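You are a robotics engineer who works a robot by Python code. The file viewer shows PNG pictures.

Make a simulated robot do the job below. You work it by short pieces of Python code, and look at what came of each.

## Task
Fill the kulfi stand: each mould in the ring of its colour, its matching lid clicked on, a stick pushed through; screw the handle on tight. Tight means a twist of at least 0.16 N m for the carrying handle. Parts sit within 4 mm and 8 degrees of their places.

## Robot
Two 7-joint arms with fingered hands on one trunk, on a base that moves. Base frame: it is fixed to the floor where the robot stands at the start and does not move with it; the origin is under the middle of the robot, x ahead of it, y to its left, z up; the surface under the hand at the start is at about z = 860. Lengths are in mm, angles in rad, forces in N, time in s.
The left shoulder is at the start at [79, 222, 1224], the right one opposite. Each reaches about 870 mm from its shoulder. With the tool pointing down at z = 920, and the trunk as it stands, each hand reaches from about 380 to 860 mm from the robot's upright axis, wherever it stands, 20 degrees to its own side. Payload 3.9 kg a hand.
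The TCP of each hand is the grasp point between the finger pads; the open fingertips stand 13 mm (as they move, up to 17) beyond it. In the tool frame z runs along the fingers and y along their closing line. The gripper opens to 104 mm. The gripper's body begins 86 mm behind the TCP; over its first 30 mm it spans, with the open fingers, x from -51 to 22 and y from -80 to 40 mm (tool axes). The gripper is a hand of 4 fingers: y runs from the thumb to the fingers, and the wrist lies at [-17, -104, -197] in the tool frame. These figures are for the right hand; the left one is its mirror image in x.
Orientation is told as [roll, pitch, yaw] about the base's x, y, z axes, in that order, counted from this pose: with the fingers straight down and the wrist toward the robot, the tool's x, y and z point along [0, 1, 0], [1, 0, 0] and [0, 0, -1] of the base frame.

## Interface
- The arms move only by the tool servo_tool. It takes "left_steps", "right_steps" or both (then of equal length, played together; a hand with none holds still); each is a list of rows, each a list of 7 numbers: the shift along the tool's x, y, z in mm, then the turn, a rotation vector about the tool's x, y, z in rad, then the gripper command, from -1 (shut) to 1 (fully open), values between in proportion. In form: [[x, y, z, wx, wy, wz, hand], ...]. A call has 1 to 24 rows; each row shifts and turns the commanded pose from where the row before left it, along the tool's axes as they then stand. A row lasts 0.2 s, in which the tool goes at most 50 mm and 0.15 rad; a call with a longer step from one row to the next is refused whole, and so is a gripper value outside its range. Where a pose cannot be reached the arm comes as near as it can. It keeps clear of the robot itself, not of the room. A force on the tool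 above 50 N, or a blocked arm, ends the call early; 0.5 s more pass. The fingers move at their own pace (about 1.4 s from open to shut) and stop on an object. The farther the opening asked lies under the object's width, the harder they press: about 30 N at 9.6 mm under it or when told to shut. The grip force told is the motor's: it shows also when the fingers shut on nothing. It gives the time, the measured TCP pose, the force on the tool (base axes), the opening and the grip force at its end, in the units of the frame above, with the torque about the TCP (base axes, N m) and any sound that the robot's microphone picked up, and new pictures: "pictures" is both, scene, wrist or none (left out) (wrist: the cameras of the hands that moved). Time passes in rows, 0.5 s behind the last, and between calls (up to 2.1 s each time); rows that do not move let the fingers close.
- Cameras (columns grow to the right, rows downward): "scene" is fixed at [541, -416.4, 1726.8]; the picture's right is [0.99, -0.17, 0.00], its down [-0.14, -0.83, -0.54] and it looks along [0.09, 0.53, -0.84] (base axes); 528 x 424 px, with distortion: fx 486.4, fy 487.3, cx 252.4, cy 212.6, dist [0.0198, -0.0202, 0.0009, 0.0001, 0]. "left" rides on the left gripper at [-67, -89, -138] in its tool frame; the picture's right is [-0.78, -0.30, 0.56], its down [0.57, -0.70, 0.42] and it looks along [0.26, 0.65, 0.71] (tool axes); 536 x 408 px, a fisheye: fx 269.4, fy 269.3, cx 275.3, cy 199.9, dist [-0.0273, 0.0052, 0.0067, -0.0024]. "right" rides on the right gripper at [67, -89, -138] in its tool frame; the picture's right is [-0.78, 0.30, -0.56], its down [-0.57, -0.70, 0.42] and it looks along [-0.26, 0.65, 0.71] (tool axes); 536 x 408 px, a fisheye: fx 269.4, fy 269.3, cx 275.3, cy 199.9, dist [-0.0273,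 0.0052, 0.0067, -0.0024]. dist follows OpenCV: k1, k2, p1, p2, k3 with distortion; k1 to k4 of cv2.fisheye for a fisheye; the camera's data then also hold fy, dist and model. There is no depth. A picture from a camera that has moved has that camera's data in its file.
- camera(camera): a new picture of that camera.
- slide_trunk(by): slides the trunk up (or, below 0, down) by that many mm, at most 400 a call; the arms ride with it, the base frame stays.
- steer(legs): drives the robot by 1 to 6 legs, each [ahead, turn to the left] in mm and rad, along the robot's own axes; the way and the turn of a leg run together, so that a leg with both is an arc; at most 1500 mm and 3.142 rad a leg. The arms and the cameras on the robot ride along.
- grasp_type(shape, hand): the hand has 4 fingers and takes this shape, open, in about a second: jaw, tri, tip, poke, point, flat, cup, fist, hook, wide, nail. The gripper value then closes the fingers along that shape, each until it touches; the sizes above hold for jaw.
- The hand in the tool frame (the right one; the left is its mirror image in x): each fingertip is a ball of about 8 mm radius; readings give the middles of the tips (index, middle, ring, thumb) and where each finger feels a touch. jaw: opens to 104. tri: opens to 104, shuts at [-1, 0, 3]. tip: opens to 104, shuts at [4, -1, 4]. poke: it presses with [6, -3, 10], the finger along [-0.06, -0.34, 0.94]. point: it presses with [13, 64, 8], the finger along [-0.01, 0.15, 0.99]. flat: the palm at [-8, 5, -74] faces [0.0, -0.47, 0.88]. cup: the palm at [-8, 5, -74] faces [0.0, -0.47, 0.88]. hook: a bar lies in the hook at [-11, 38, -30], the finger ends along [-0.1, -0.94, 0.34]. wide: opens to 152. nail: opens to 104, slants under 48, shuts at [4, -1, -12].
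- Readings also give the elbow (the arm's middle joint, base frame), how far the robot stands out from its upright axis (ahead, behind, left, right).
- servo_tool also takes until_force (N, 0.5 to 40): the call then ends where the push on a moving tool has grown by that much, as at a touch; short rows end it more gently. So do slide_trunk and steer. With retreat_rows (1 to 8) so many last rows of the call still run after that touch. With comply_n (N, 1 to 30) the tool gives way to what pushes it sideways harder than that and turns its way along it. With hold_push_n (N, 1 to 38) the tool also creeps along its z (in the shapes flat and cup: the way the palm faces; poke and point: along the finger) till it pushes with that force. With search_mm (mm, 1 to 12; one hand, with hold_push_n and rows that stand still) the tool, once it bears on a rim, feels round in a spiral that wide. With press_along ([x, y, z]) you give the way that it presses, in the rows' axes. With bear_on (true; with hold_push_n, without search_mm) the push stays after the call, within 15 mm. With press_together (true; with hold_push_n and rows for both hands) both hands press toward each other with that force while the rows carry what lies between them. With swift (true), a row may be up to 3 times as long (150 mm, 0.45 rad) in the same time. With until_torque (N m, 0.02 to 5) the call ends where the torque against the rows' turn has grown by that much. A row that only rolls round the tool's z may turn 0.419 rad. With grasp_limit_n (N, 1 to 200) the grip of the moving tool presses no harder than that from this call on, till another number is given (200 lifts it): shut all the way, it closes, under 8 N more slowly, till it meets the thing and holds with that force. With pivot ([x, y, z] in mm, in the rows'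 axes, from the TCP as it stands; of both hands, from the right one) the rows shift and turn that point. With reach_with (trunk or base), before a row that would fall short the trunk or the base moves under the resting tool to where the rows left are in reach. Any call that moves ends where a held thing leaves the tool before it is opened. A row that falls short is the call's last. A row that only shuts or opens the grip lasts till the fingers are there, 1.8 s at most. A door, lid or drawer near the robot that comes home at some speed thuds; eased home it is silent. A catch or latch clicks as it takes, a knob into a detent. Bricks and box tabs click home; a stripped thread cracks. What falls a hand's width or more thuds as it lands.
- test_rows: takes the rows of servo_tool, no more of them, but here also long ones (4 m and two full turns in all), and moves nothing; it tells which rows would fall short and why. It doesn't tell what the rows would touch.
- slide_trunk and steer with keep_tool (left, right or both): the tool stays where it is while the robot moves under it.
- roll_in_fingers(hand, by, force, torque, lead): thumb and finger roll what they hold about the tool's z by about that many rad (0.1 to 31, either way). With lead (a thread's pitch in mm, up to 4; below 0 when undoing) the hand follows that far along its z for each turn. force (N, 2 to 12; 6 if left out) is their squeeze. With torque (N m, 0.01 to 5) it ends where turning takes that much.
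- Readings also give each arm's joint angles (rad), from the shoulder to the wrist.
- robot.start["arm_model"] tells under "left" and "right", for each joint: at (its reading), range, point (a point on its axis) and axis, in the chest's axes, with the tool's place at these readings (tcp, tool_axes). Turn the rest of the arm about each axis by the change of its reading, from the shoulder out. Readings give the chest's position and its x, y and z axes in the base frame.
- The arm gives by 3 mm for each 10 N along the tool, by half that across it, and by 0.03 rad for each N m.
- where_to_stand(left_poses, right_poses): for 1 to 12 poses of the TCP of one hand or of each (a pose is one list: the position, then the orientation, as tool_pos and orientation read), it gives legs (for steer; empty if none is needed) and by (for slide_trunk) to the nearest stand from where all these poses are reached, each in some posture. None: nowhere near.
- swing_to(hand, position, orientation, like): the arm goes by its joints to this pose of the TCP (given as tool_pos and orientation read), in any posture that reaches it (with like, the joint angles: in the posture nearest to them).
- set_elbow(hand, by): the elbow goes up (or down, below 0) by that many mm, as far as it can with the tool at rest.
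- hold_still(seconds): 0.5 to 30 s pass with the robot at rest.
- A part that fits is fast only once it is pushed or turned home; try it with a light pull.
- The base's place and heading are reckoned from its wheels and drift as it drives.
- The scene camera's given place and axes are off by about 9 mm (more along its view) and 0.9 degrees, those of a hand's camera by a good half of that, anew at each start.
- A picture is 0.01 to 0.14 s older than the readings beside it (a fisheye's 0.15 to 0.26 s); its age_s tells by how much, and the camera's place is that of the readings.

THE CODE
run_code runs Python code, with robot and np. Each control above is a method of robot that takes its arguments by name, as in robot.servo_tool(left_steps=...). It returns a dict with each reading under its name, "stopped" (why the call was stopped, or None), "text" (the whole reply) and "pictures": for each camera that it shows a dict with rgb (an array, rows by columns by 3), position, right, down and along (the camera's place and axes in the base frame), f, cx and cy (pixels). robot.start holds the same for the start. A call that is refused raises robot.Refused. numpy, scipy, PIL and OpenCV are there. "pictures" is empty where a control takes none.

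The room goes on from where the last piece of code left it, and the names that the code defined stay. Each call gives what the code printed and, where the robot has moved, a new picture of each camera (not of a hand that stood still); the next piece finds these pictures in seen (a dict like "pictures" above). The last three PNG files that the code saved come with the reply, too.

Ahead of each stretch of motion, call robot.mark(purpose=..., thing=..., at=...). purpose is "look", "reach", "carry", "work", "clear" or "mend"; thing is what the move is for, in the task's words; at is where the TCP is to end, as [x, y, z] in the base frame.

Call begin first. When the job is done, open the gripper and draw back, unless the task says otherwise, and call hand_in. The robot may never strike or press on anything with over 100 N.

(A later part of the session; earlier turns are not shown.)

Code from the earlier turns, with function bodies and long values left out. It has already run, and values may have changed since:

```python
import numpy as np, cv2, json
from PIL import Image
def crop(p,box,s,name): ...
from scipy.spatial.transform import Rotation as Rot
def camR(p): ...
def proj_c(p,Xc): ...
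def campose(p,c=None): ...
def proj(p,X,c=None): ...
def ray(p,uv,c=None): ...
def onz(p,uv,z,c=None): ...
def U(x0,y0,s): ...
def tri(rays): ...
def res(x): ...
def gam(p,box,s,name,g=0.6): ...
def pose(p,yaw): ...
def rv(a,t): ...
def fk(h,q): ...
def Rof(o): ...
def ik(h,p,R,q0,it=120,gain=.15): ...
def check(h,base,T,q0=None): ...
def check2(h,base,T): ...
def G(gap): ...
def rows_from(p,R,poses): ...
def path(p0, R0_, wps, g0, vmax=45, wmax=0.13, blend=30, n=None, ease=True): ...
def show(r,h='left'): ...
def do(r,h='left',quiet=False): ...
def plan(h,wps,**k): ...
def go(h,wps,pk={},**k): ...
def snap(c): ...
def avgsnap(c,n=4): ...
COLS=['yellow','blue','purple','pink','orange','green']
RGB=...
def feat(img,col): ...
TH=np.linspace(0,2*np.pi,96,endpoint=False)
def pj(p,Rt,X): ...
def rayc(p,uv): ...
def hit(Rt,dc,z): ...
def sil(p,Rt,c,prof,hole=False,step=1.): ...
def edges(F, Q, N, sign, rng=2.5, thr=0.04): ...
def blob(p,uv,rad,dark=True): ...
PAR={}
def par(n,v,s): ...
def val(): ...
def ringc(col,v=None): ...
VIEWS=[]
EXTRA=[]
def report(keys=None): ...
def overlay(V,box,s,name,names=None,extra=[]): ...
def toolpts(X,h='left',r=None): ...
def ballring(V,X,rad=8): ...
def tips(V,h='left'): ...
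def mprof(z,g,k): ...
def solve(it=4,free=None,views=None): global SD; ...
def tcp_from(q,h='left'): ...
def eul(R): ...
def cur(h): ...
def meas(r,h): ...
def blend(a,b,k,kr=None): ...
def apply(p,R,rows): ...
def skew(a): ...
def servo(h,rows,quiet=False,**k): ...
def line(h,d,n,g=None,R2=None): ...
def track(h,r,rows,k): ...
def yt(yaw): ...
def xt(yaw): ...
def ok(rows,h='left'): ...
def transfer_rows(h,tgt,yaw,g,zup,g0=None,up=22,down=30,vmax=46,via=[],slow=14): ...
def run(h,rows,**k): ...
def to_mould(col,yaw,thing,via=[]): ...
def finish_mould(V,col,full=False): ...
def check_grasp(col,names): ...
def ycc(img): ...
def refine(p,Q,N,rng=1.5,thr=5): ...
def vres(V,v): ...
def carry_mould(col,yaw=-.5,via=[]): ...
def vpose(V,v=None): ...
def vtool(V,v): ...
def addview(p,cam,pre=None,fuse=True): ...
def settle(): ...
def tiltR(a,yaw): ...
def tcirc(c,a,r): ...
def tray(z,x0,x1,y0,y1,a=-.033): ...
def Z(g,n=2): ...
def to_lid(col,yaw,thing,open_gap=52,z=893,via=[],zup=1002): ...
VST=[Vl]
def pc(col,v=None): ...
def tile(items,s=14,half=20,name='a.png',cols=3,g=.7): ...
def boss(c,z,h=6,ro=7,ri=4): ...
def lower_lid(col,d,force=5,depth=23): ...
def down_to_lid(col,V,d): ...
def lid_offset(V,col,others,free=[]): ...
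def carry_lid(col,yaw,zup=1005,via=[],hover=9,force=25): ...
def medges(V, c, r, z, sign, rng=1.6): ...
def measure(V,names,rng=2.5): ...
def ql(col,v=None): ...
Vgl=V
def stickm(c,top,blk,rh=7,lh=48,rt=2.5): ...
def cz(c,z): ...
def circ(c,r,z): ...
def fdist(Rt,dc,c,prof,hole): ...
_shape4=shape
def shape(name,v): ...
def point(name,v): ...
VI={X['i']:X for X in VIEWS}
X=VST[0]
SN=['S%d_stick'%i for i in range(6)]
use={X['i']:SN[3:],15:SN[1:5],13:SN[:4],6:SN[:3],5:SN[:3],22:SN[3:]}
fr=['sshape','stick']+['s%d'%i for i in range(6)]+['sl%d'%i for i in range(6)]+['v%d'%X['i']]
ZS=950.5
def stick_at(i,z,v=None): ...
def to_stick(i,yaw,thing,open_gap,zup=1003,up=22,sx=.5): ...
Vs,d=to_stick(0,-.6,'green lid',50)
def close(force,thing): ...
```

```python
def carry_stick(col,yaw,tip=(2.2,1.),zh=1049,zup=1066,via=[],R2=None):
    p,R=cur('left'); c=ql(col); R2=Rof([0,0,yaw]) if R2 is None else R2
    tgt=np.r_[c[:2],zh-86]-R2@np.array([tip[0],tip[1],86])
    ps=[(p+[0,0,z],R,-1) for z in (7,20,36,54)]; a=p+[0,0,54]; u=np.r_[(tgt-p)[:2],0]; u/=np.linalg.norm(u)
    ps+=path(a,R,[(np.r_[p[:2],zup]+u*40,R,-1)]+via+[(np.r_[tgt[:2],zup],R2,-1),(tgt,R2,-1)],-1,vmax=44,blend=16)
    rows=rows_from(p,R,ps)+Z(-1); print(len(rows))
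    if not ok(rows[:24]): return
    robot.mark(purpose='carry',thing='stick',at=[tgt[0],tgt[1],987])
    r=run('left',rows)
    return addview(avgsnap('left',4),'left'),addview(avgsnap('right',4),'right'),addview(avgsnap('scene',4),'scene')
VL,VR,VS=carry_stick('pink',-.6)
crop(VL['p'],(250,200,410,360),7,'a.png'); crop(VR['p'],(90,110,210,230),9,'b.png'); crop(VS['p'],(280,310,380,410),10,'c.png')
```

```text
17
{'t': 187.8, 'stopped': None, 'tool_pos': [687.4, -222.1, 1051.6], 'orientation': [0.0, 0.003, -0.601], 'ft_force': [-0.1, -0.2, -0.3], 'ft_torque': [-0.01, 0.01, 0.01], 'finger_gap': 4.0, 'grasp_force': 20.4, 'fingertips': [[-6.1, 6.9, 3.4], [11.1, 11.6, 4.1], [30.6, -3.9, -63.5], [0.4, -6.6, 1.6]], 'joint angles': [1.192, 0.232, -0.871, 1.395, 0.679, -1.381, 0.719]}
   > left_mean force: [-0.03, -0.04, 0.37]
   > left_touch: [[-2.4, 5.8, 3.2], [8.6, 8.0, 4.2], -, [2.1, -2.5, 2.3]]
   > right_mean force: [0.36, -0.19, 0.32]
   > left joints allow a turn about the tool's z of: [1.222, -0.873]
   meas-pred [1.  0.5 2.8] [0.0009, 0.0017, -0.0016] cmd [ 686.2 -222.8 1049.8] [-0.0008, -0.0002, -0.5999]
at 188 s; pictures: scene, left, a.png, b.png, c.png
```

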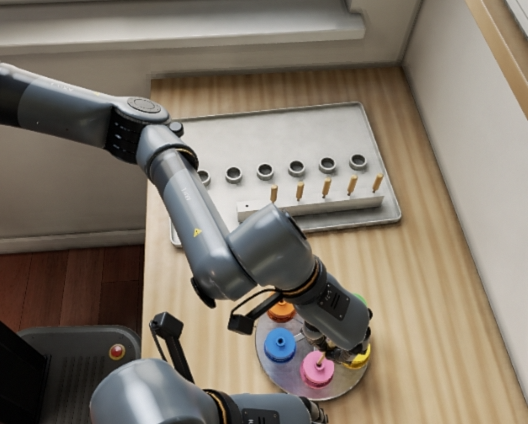

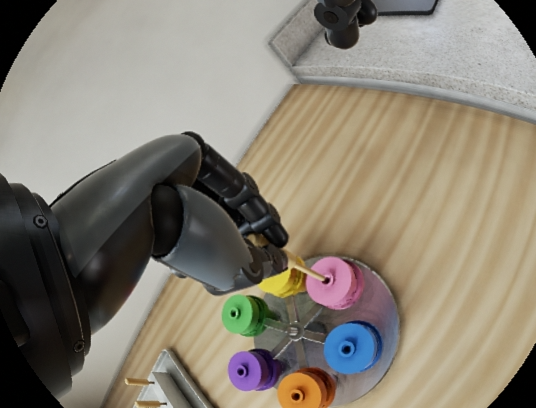

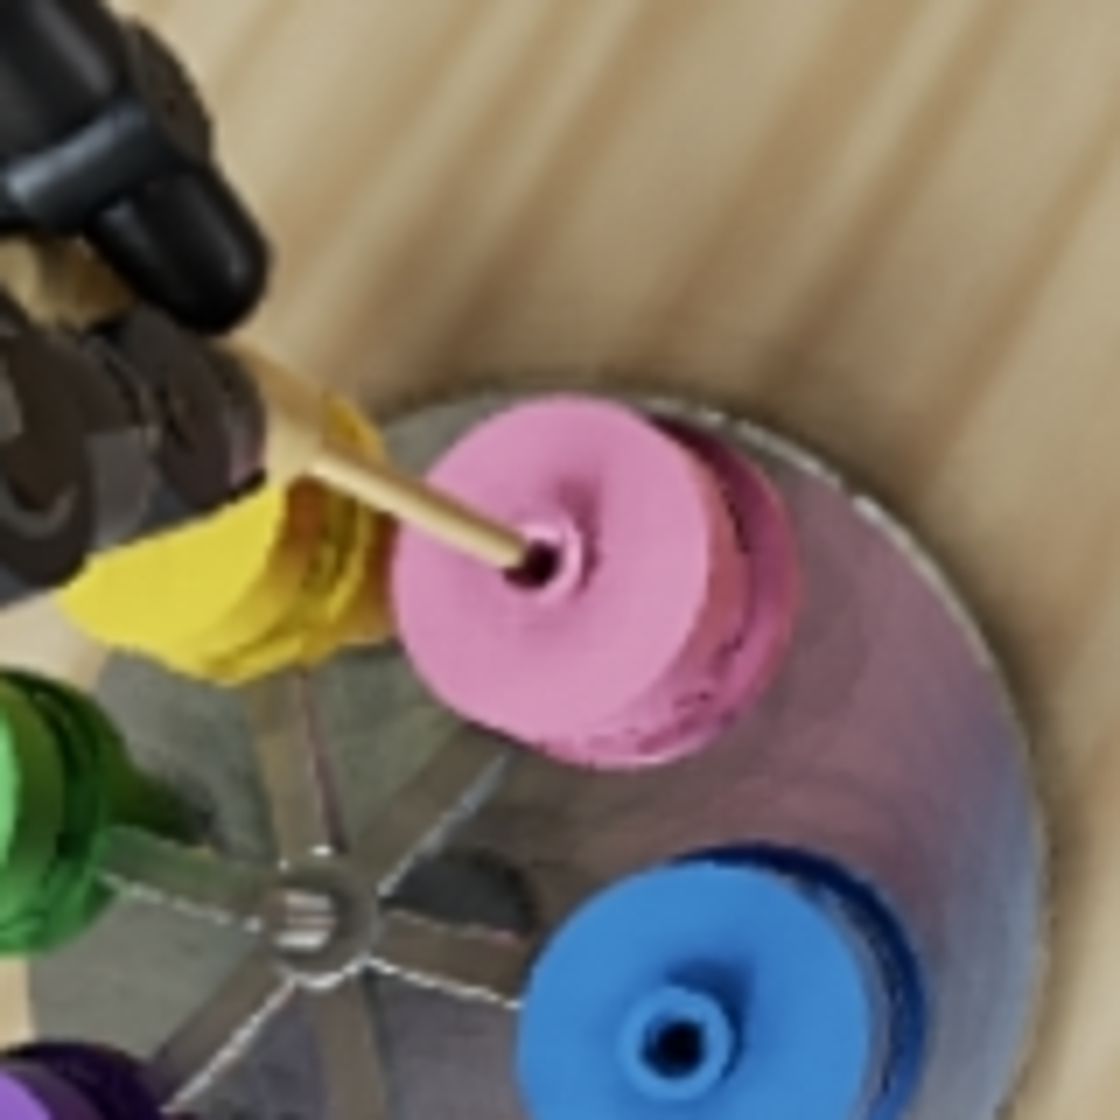

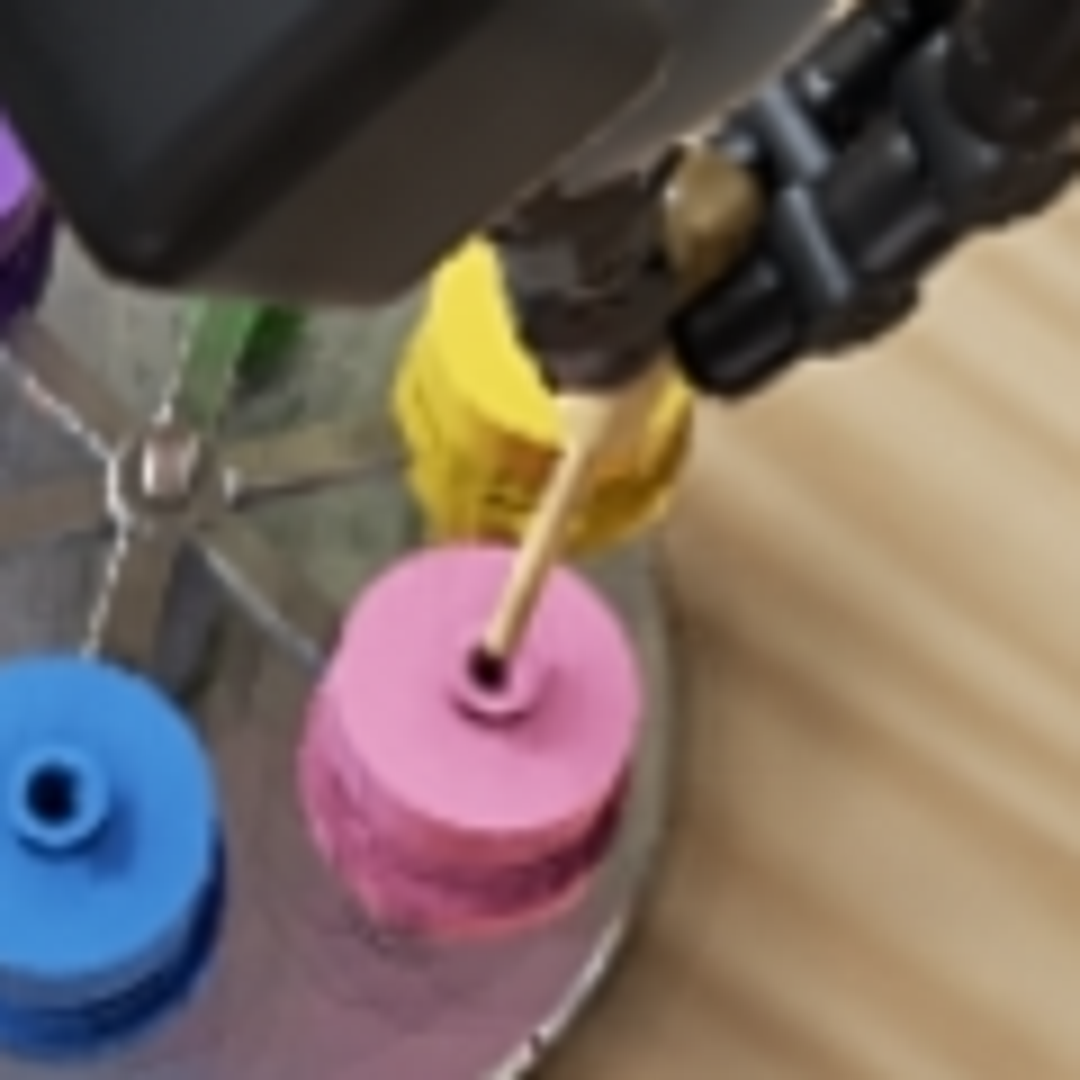

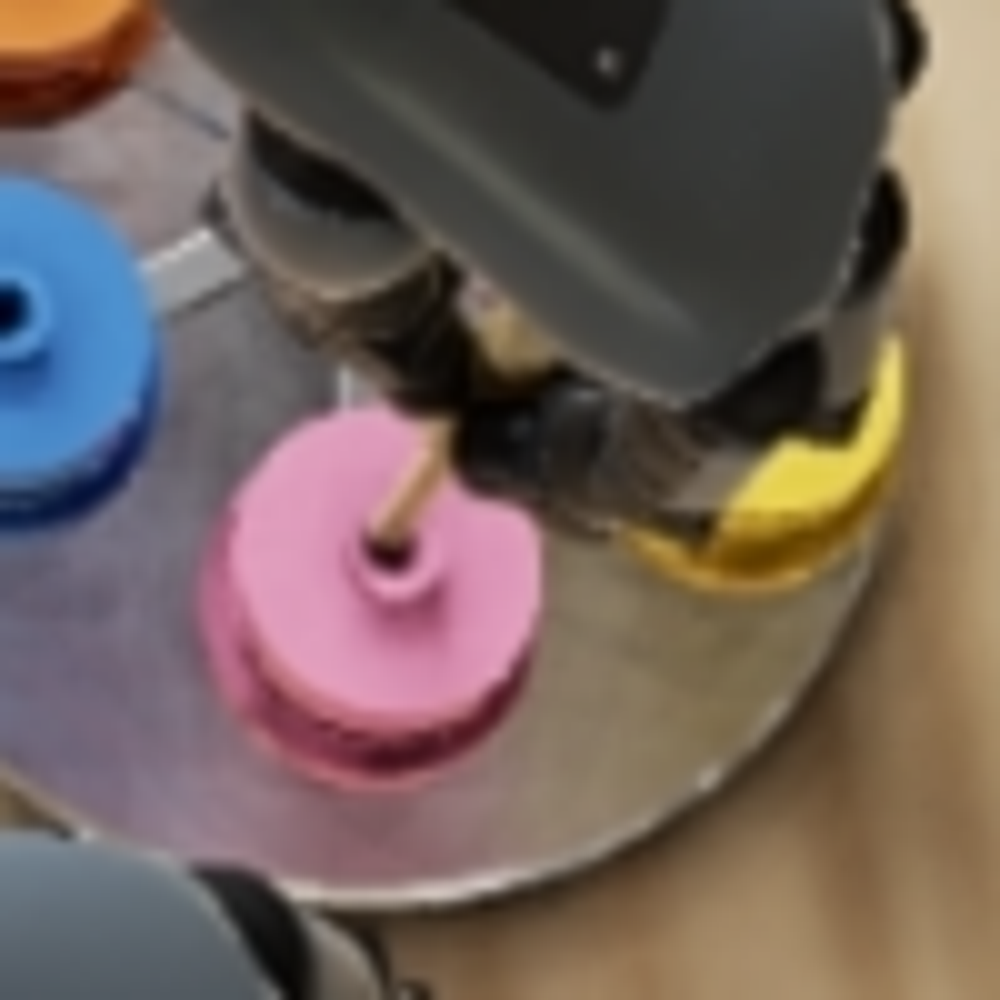

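```python
par('slen',[100.],3)
HS={}
def hstick(name,v):
    V,pn=HS[name]; p,R=vtool(V,v); g=v[pn]  # x,y at tool z=3; slopes; tool z of the top
    a=R@np.array([g[2],g[3],1.]); c0=p+R@np.array([g[0],g[1],3.]); top=(p+R@np.array([g[0],g[1],g[4]]))[2]
    return np.r_[c0,a[0]/a[2],a[1]/a[2]],top
_shape5=shape
def shape(name,v):
    k,col=name.split('_')
    if k[0] in 'KL' and col=='stick':
        c,top=hstick(k[1:],v); g=v['sshape']; L=v['slen'][0]
        if k[0]=='K': return c,[(g[2],top-g[1]-2),(g[2],top-L+1.),(g[2]-1,top-L)],False
        return c,[(g[0]-1.8,top),(g[0],top-1.8),(g[0],top-g[1]+1),(g[0]-1,top-g[1])],False
    return _shape5(name,v)
def gmeasure(V,n,rng=1.5,zmax=None,zmin=None,thr=6):
    v=val(); Rt=vpose(V,v); p=V['p']; c,prof,hole=shape(n,v); Q,N=sil(p,Rt,c,prof,False,step=.8)
    zs=np.linspace(prof[0][1],prof[-1][1],60); ax=pj(p,Rt,np.c_[np.array(cz(c,zs)).T,zs]); zq=zs[np.linalg.norm(Q[:,None]-ax[None],axis=2).argmin(1)]
    m=(zq<=(zmax or 1e9))&(zq>=(zmin or -1e9)); Q,N=refine(p,Q[m],N[m],rng,thr)
    if len(Q)<5: V['E'].pop(n,None); return
    dc=rayc(p,Q); w=np.abs(fdist(Rt,rayc(p,Q+.5*N),c,prof,hole)-fdist(Rt,rayc(p,Q-.5*N),c,prof,hole))
    V['E'][n]=(Q,dc,np.linalg.norm(np.r_[c[:2],prof[0][1]]-Rt[1])/np.maximum(w,.3)/.25/np.sqrt(max(1,len(Q)/12)))
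def stick_tip(n,v=None):
    v=v or val(); c,top=hstick(n,v); z=top-v['slen'][0]; return np.r_[np.array(cz(c,z)),z],c
def stick_lines(n):
    v=val(); c,top=hstick(n,v); t,_=stick_tip(n); g=v['sshape']
    return [circ(c,g[0],top-1.8),circ(c,g[0],top-g[1]),circ(c,g[2],t[2]+1)]
par('kpink',[2.5,3.8,0,-.02,-14],[.7,.7,.04,.04,.8]); HS['pink']=(VL,'kpink')
PL=['pl_'+c for c in COLS]
VS['off']=True
for k in range(2):
    measure(VL,['pl_pink','pl_blue','pl_green','pl_purple','Bpl_blue','Bpl_green','Bpl_purple','Bpl_orange'],2.5); measure(VR,['pl_pink','pl_blue','Bpl_blue'],2.5)
    solve(2,free=['v%d'%VL['i'],'v%d'%VR['i'],'plz']+['q_'+c for c in COLS],views=[VL,VR,Vgl,VI[33]])
v=val(); print([v['q_'+c] for c in COLS],v['plz'],vtool(VL,v)[0],stick_tip('pink')[0],ql('pink'))
b=ql('pink'); ex=stick_lines('pink')+boss(b,b[2],5,7.5,4.5)
tile([(X,b+[0,0,25],ex) for X in (VL,VR,VS)],s=9,half=30,cols=3,g=1)
```

```text
[array([-1.4,  0.9]), array([-0.4,  0.1]), array([-0.2, -0.6]), array([0.3, 1. ]), array([-0.9, -1.1]), array([-1.5, -1.3])] [24.2] [ 687.8 -222.8 1050.7] [ 690.9 -221.9  964.7] [ 688.  -221.4  950.8]
at 188 s; pictures: a.png
```

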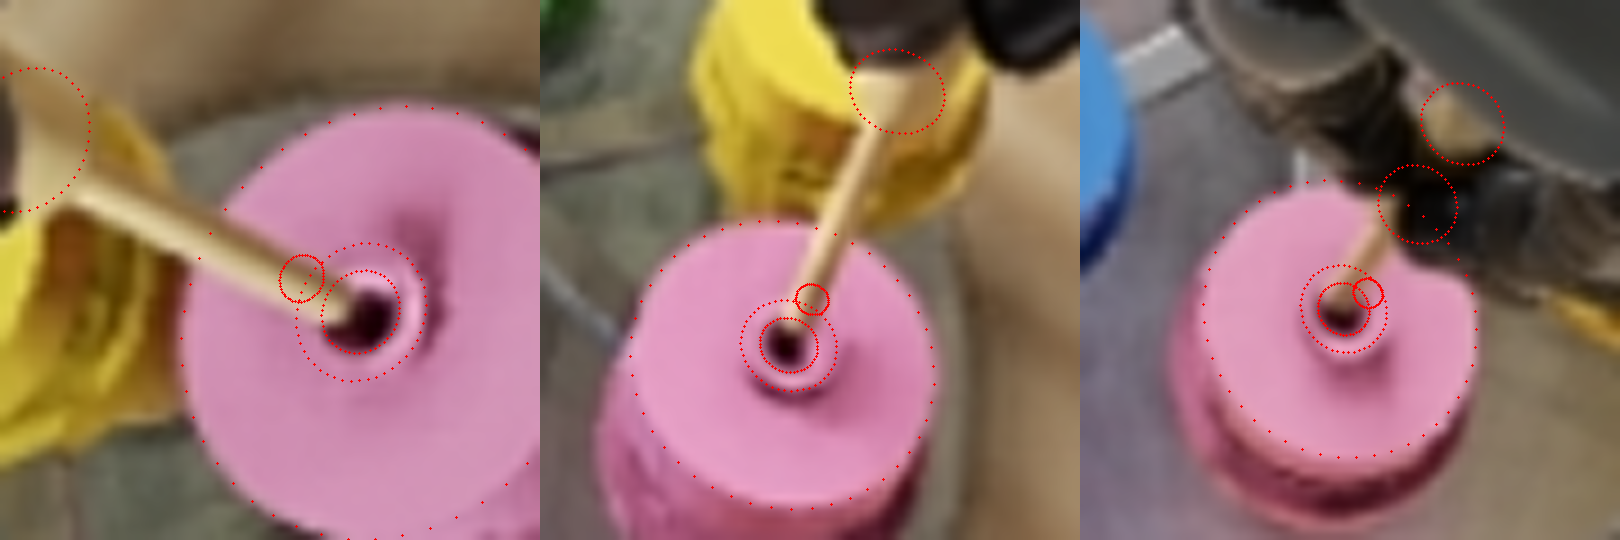

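```python
def vpose(V,v=None):
    v=v or val(); c=v['cal_'+V['cam']]; k='v%d'%V['i']
    if k in v: c=c+v[k]
    t=V['t']+V['R']@c[:3]; R=V['R']@Rot.from_rotvec(c[3:]).as_matrix()
    if V['pre']:
        d=v['drift']; D=Rot.from_rotvec([0,0,d[2]]).as_matrix(); t=D@t+[d[0],d[1],0]; R=D@R
    if 'lag' in V: t=t+[0,0,v[V['lag']][0]]
    return R,t
par('v%d'%VS['i'],np.zeros(6),[.1,.1,.1,.002,.002,.0005])
for k in range(2):
    measure(VS,['pl_pink','pl_blue','Bpl_blue'],2); solve(2,free=['v%d'%VS['i']],views=[VS])
PAR['kpink'][0]=np.array([2.5,3.8,-.005,-.055,-14.])
fr=['kpink','slen']
for k in range(4):
    zt=stick_tip('pink')[0][2]
    gmeasure(VL,'Kpink_stick',[2.2,1.5,1,1][k],zmax=zt+45); gmeasure(VR,'Kpink_stick',[2,1.5,1,1][k],zmax=zt+40); gmeasure(VS,'Kpink_stick',[1.5,1.2,1,1][k],zmax=zt+30)
    solve(2,free=fr,views=[VL,VR,VS]); print(val()['kpink'].round(3).tolist(),val()['slen'],stick_tip('pink')[0])
def stick_tile(n,col,views,name='a.png'):
    v=val(); b=ql(col); ims=[]
    for X in views:
        u=pj(X['p'],vpose(X),b+[0,0,25])[0]; h=30 if X['cam']=='left' else 24; x0,y0=int(u[0])-h,int(u[1])-h; x0=max(x0,0); y0=max(y0,0)
        overlay(X,(x0,y0,x0+2*h,y0+2*h),600//(2*h) if X['cam']=='left' else 12,'t.png',extra=boss(b,b[2],5,7.5,4.5)[:2]); ims.append(np.array(Image.open('t.png').resize((600,600))))
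    Image.fromarray(np.hstack(ims)).save(name)
    import os; os.remove('t.png')
stick_tile('pink','pink',(VL,VR,VS)); report(fr)
```

```text
[2.804, 3.54, -0.008, -0.046, -13.689] [103.] [ 688.6 -220.8  961.3]
[2.759, 3.549, -0.01, -0.045, -13.76] [102.7] [ 688.5 -221.   961.7]
[2.722, 3.681, -0.01, -0.045, -13.767] [102.8] [ 688.6 -221.1  961.6]
[2.667, 3.71, -0.01, -0.046, -13.771] [102.7] [ 688.6 -221.1  961.7]
kpink [2.67, 3.71, -0.0095, -0.05, -13.77] +- [0.44, 0.53, 0.0067, 0.0076, 0.77]
slen [102.71] +- [1.03]
at 188 s; pictures: a.png
```

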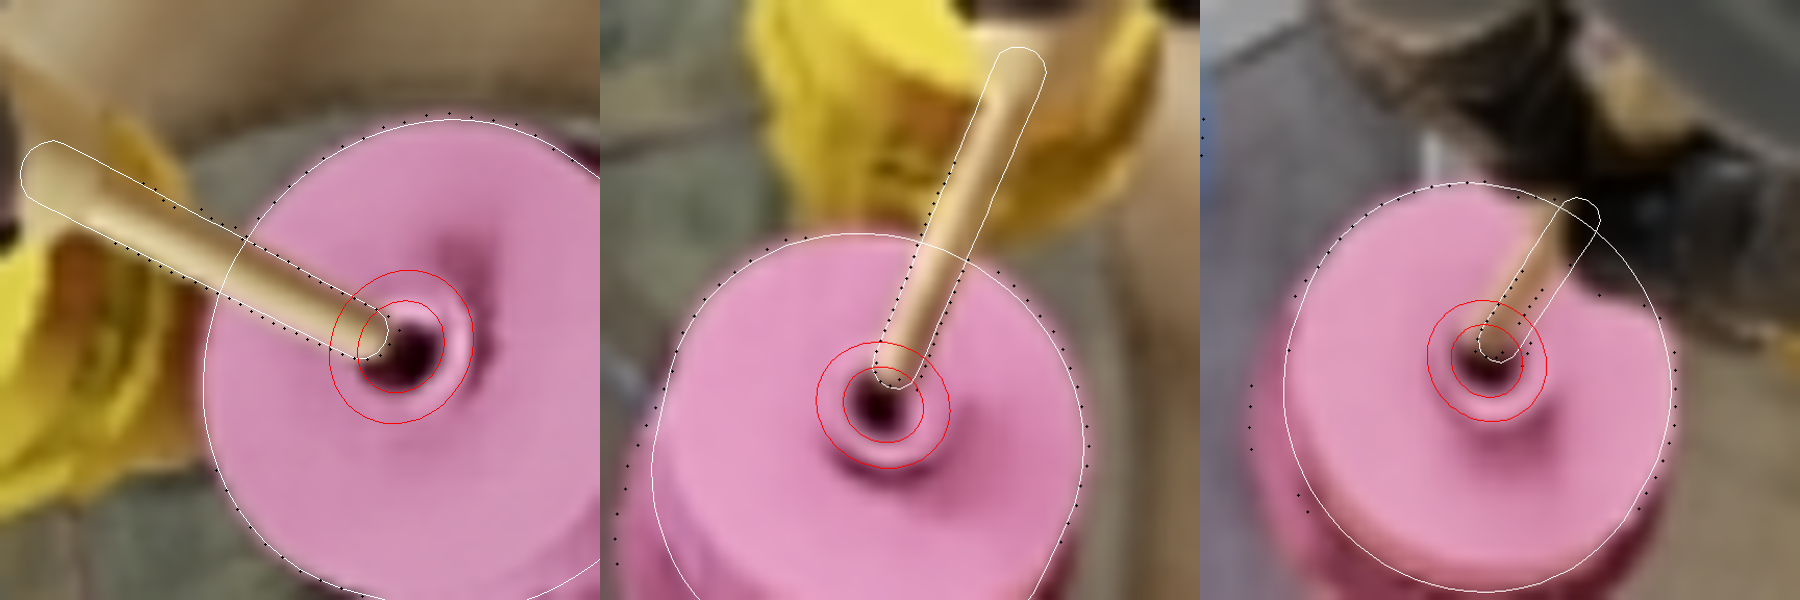

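```python
def insert_stick(n,col,VL,force=4,extra=3):
    v=val(); t,c=stick_tip(n); b=ql(col)+[0,0,5]; pt,Rt_=vtool(VL,v); p,R=cur('left')
    a=np.array([c[3],c[4],1.]); a/=np.linalg.norm(a); w=np.cross(a,[0,0,1.]); d=b-t; gap=-d[2]; d[2]=0
    print('offset',d,'gap',gap,'tilt',np.round(w,3).tolist())
    if np.linalg.norm(d)>7 or np.linalg.norm(w)>.15: return
    arm=pt-t; ps=[]; n0=2 if np.linalg.norm(w)<.06 and np.linalg.norm(d)<4 else 3
    for k in range(n0):
        f=(k+1)/n0; Q=Rot.from_rotvec(w*f).as_matrix(); ps.append((p+(Q@arm-arm)+d*f-[0,0,f*max(0,gap-4)],Q@R,-1))
    p1,R1,_=ps[-1]; D=min(gap,4)+v['slen'][0]-v['sshape'][1]+extra
    zs=np.r_[2,4,6.5,np.linspace(10,D,12)]; ps+=[(p1-[0,0,z],R1,-1) for z in zs]
    robot.mark(purpose='work',thing='stick',at=[p1[0],p1[1],p1[2]-D+extra])
    return servo('left',rows_from(p,R,ps),until_force=force)
r=insert_stick('pink','pink',VL)
crop(avgsnap('left',2),(220,190,380,350),7,'a.png'); crop(avgsnap('right',2),(90,130,210,250),9,'b.png')
```

```text
offset [-0.6 -0.3  0. ] gap 5.933407173666183 tilt [-0.018, -0.044, 0.0]
{'t': 189.9, 'stopped': "stopped in row 8 (left hand): the force on the tool changed by as much as was asked; the commanded pose now lies on the row's line, as far along as the tool got", 'tool_pos': [680.9, -220.0, 1040.5], 'orientation': [0.011, -0.044, -0.599], 'ft_force': [0.5, -0.5, 0.7], 'ft_torque': [0.02, -0.02, -0.02], 'finger_gap': 3.8, 'grasp_force': 20.3, 'fingertips': [[-6.1, 6.9, 3.4], [11.1, 11.6, 4.1], [30.6, -3.9, -63.5], [0.3, -7.7, 1.8]], 'joint angles': [1.147, 0.269, -0.911, 1.477, 0.621, -1.347, 0.766]}
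   > left_touch: [[-2.8, 6.1, 3.4], [8.0, 7.4, 3.6], -, [1.9, -2.1, 3.0]]
   > left joints allow a turn about the tool's z of: [1.396, -1.047]
   > stopped in row 8 (left hand): the force on the tool changed by as much as was asked; the commanded pose now lies on the row's line, as far along as the tool got
   meas-pred [-0.4  1.3 57.2] [0.0013, 0.0001, 0.0003] cmd [ 681.6 -221.  1040.5] [0.0094, -0.0466, -0.6001]
at 190 s; pictures: scene, left, a.png, b.png
```

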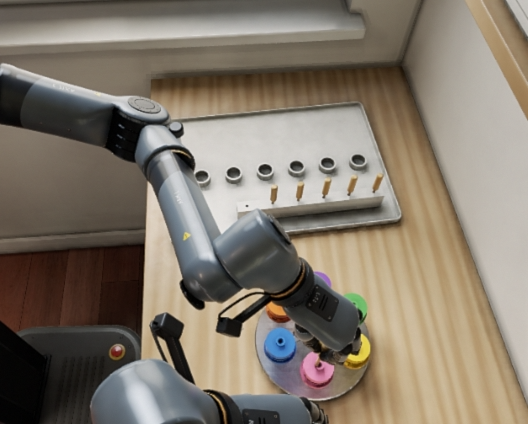

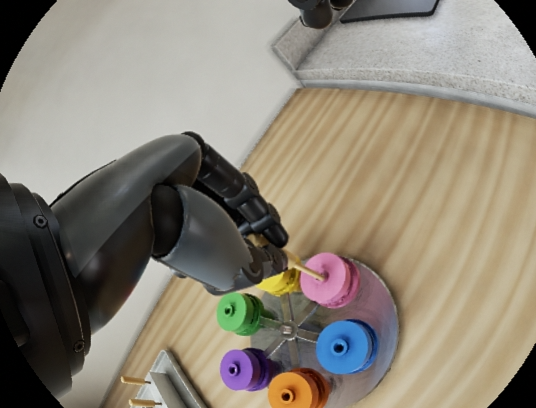

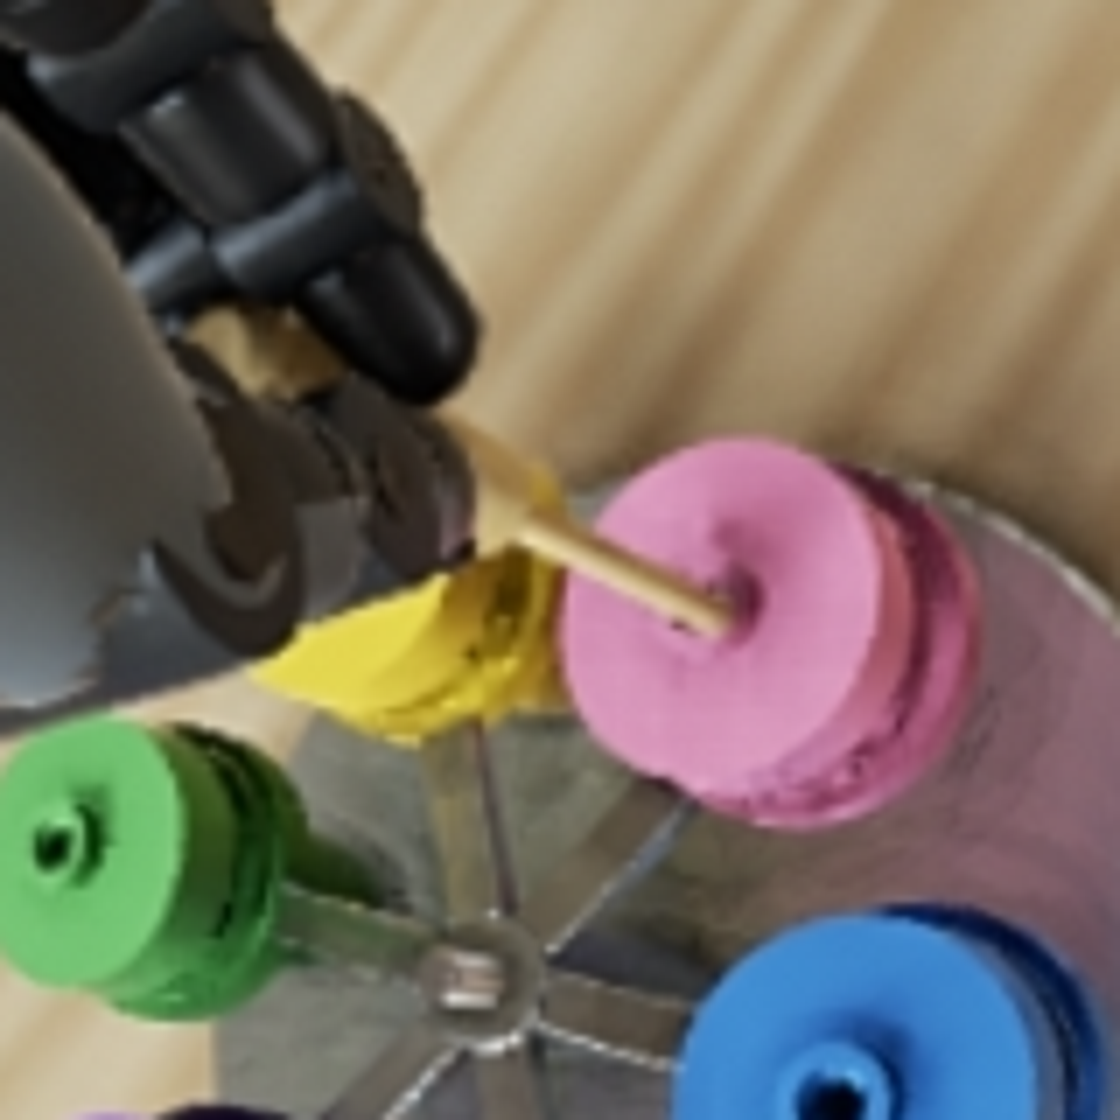

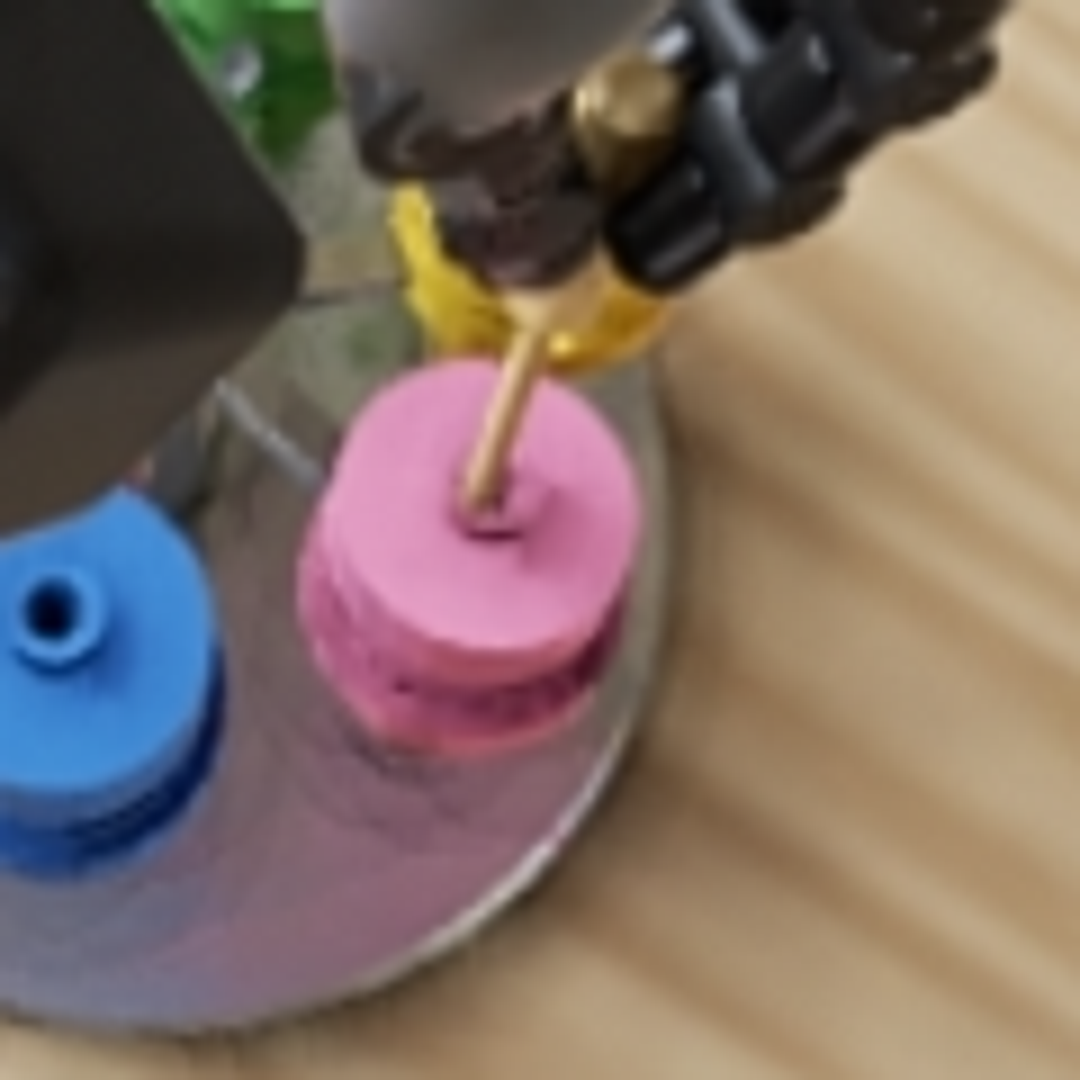

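```python
VL0,VR0,VS0=VL,VR,VS
settle()
def three():
    VL,VR,VS=addview(avgsnap('left',4),'left'),addview(avgsnap('right',4),'right'),addview(avgsnap('scene',4),'scene')
    par('v%d'%VS['i'],np.zeros(6),[.1,.1,.1,.002,.002,.0005]); return VL,VR,VS
VL,VR,VS=three()
for k in range(2):
    measure(VL,['pl_pink','pl_blue','pl_green','pl_purple','Bpl_blue','Bpl_green','Bpl_purple','Bpl_orange'],2.5); measure(VR,['pl_pink','pl_blue','Bpl_blue'],2.5); measure(VS,['pl_pink','pl_blue','Bpl_blue'],2)
    solve(2,free=['v%d'%X['i'] for X in (VL,VR,VS)],views=[VL,VR,VS])
v=val(); print(vtool(VL,v)[0],np.round(eul(vtool(VL,v)[1]),4).tolist())
HS['pink2']=(VL,'kpink'); 
EXTRA[:]=[lambda v:np.array([(stick_tip('pink2',v)[0][2]-(ql('pink',v)[2]+5))/.3])]
PAR['slen'][0]=np.array([99.]); PAR['kpink'][0]=np.array([2.4,3.7,-.02,-.06,-14.])
for k in range(4):
    zt=stick_tip('pink2')[0][2]
    gmeasure(VL,'Kpink2_stick',[2.2,1.5,1,1][k],zmax=zt+45,zmin=zt+3); gmeasure(VR,'Kpink2_stick',[2,1.5,1,1][k],zmax=zt+40,zmin=zt+3); gmeasure(VS,'Kpink2_stick',[1.5,1.2,1,1][k],zmax=zt+30,zmin=zt+3)
    solve(2,free=['kpink','slen'],views=[VL,VR,VS,VL0,VR0,VS0]); print(val()['kpink'].round(3).tolist(),val()['slen'],stick_tip('pink2')[0],stick_tip('pink')[0],ql('pink'))
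stick_tile('pink','pink',(VL,VR,VS)); stick_tile('pink','pink',(VL0,VR0,VS0),'b.png')
```

```text
[ 681.9 -220.1 1039.6] [0.0094, -0.0468, -0.6009]
[3.263, 3.747, -0.035, -0.065, -13.991] [98.3] [ 684.6 -220.5  955.5] [ 686.7 -221.6  966.3] [ 688.  -221.4  950.8]
[3.267, 3.686, -0.036, -0.064, -14.006] [98.3] [ 684.5 -220.5  955.5] [ 686.6 -221.6  966.3] [ 688.  -221.4  950.8]
[3.212, 3.655, -0.035, -0.064, -14.029] [98.4] [ 684.5 -220.5  955.5] [ 686.7 -221.6  966.3] [ 688.  -221.4  950.8]
[3.21, 3.652, -0.035, -0.064, -14.029] [98.4] [ 684.5 -220.5  955.5] [ 686.7 -221.6  966.3] [ 688.  -221.4  950.8]
at 190 s; pictures: scene, a.png, b.png
```

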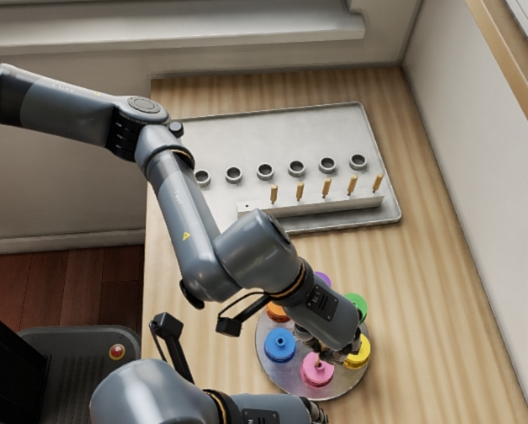

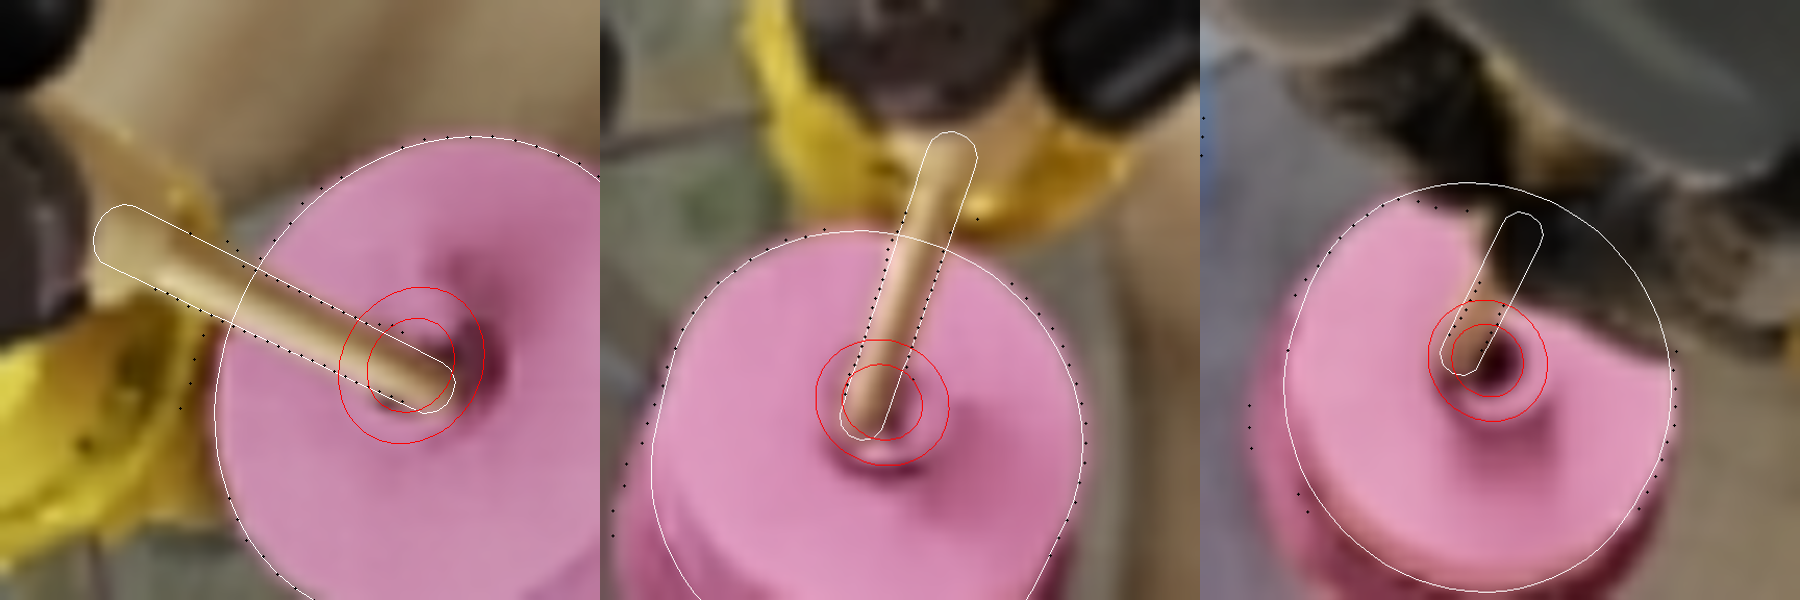

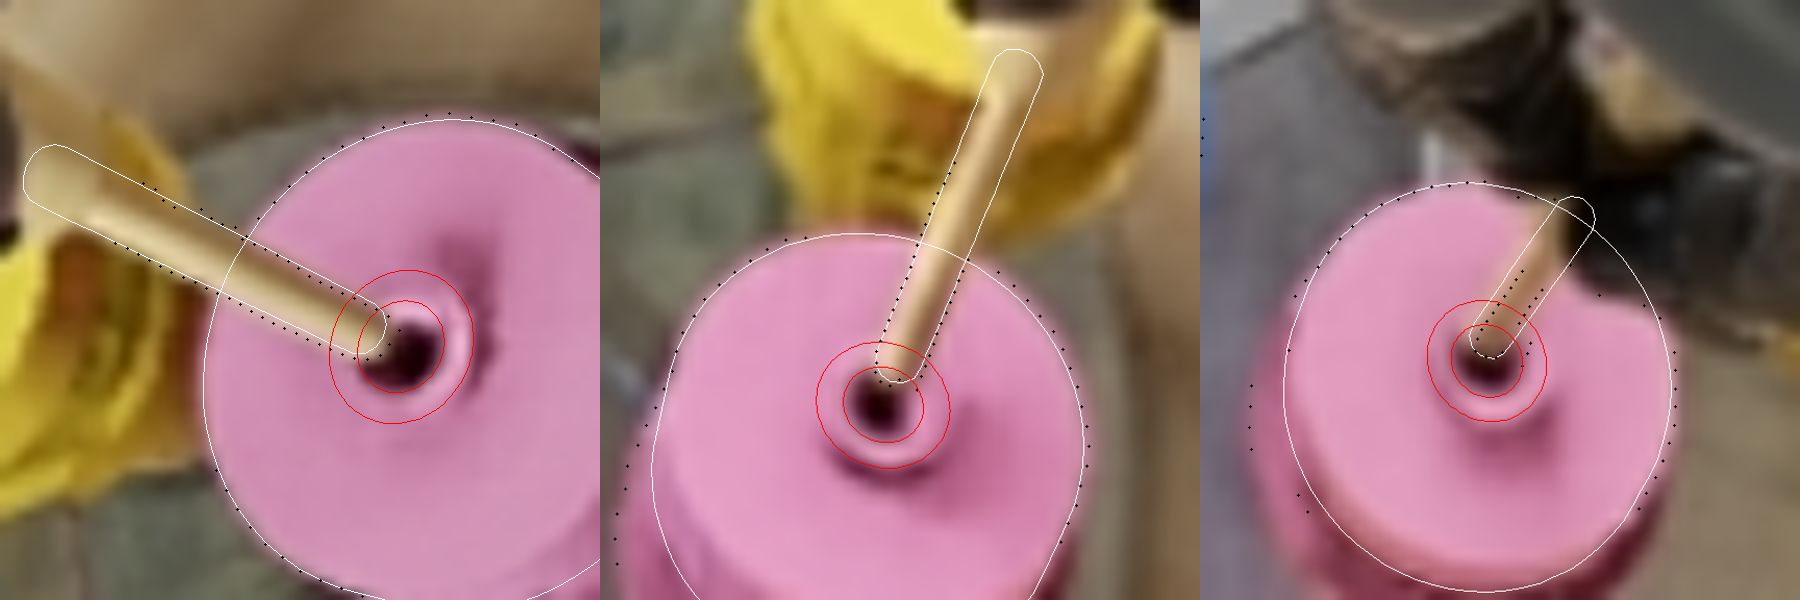

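```python
EXTRA[:]=[]
def push_stick(d,w,t,pt,up=0.,depth=60,force=4,purpose='work'):
    p,R=cur('left'); arm=pt-t; ps=[]
    if up: ps.append((p+[0,0,up],R,-1))
    for f in (.5,1,1):
        Q=Rot.from_rotvec(w*f).as_matrix(); ps.append((p+(Q@arm-arm)+d*f+[0,0,up],Q@R,-1))
    p1,R1,_=ps[-1]; zs=np.r_[2,4,6.5,np.linspace(10,depth+up,12)]; ps+=[(p1-[0,0,z],R1,-1) for z in zs]
    robot.mark(purpose=purpose,thing='stick',at=[p1[0],p1[1],p1[2]-depth-up+3])
    return servo('left',rows_from(p,R,ps),until_force=force)
v=val(); t,c=stick_tip('pink2'); pt,_=vtool(VL,v); a=np.array([c[3],c[4],1.]); w=np.cross(a/np.linalg.norm(a),[0,0,1.]); print(w.round(3).tolist())
r=push_stick(np.array([3.2,-.9,0]),.6*w,t,pt,up=2,depth=57)
crop(avgsnap('left',2),(220,190,380,350),7,'a.png'); crop(avgsnap('right',2),(90,130,210,250),9,'b.png')
```

```text
[0.011, -0.028, 0.0]
{'t': 195.1, 'stopped': "stopped in row 19 (left hand): the force on the tool changed by as much as was asked; the commanded pose now lies on the row's line, as far along as the tool got", 'tool_pos': [683.4, -221.4, 983.9], 'orientation': [0.027, -0.058, -0.599], 'ft_force': [-0.1, -0.3, 0.2], 'ft_torque': [-0.01, -0.01, -0.03], 'finger_gap': 3.9, 'grasp_force': 20.4, 'fingertips': [[-6.1, 6.9, 3.4], [10.4, 10.6, 3.9], [30.6, -3.9, -63.5], [0.3, -7.7, 1.8]], 'joint angles': [1.072, 0.248, -0.977, 1.433, 0.534, -1.25, 0.784]}
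   > left_touch: [[-2.2, 5.3, 3.4], [7.3, 7.8, 4.8], -, [1.8, -2.1, 2.8]]
   > left joints allow a turn about the tool's z of: [1.396, -1.047]
   > stopped in row 19 (left hand): the force on the tool changed by as much as was asked; the commanded pose now lies on the row's line, as far along as the tool got
   meas-pred [-0.4  0.6  1.5] [0.0012, -0.0024, 0.0016] cmd [ 683.2 -222.2  985. ] [0.0249, -0.0569, -0.6008]
at 195 s; pictures: scene, left, a.png, b.png
```

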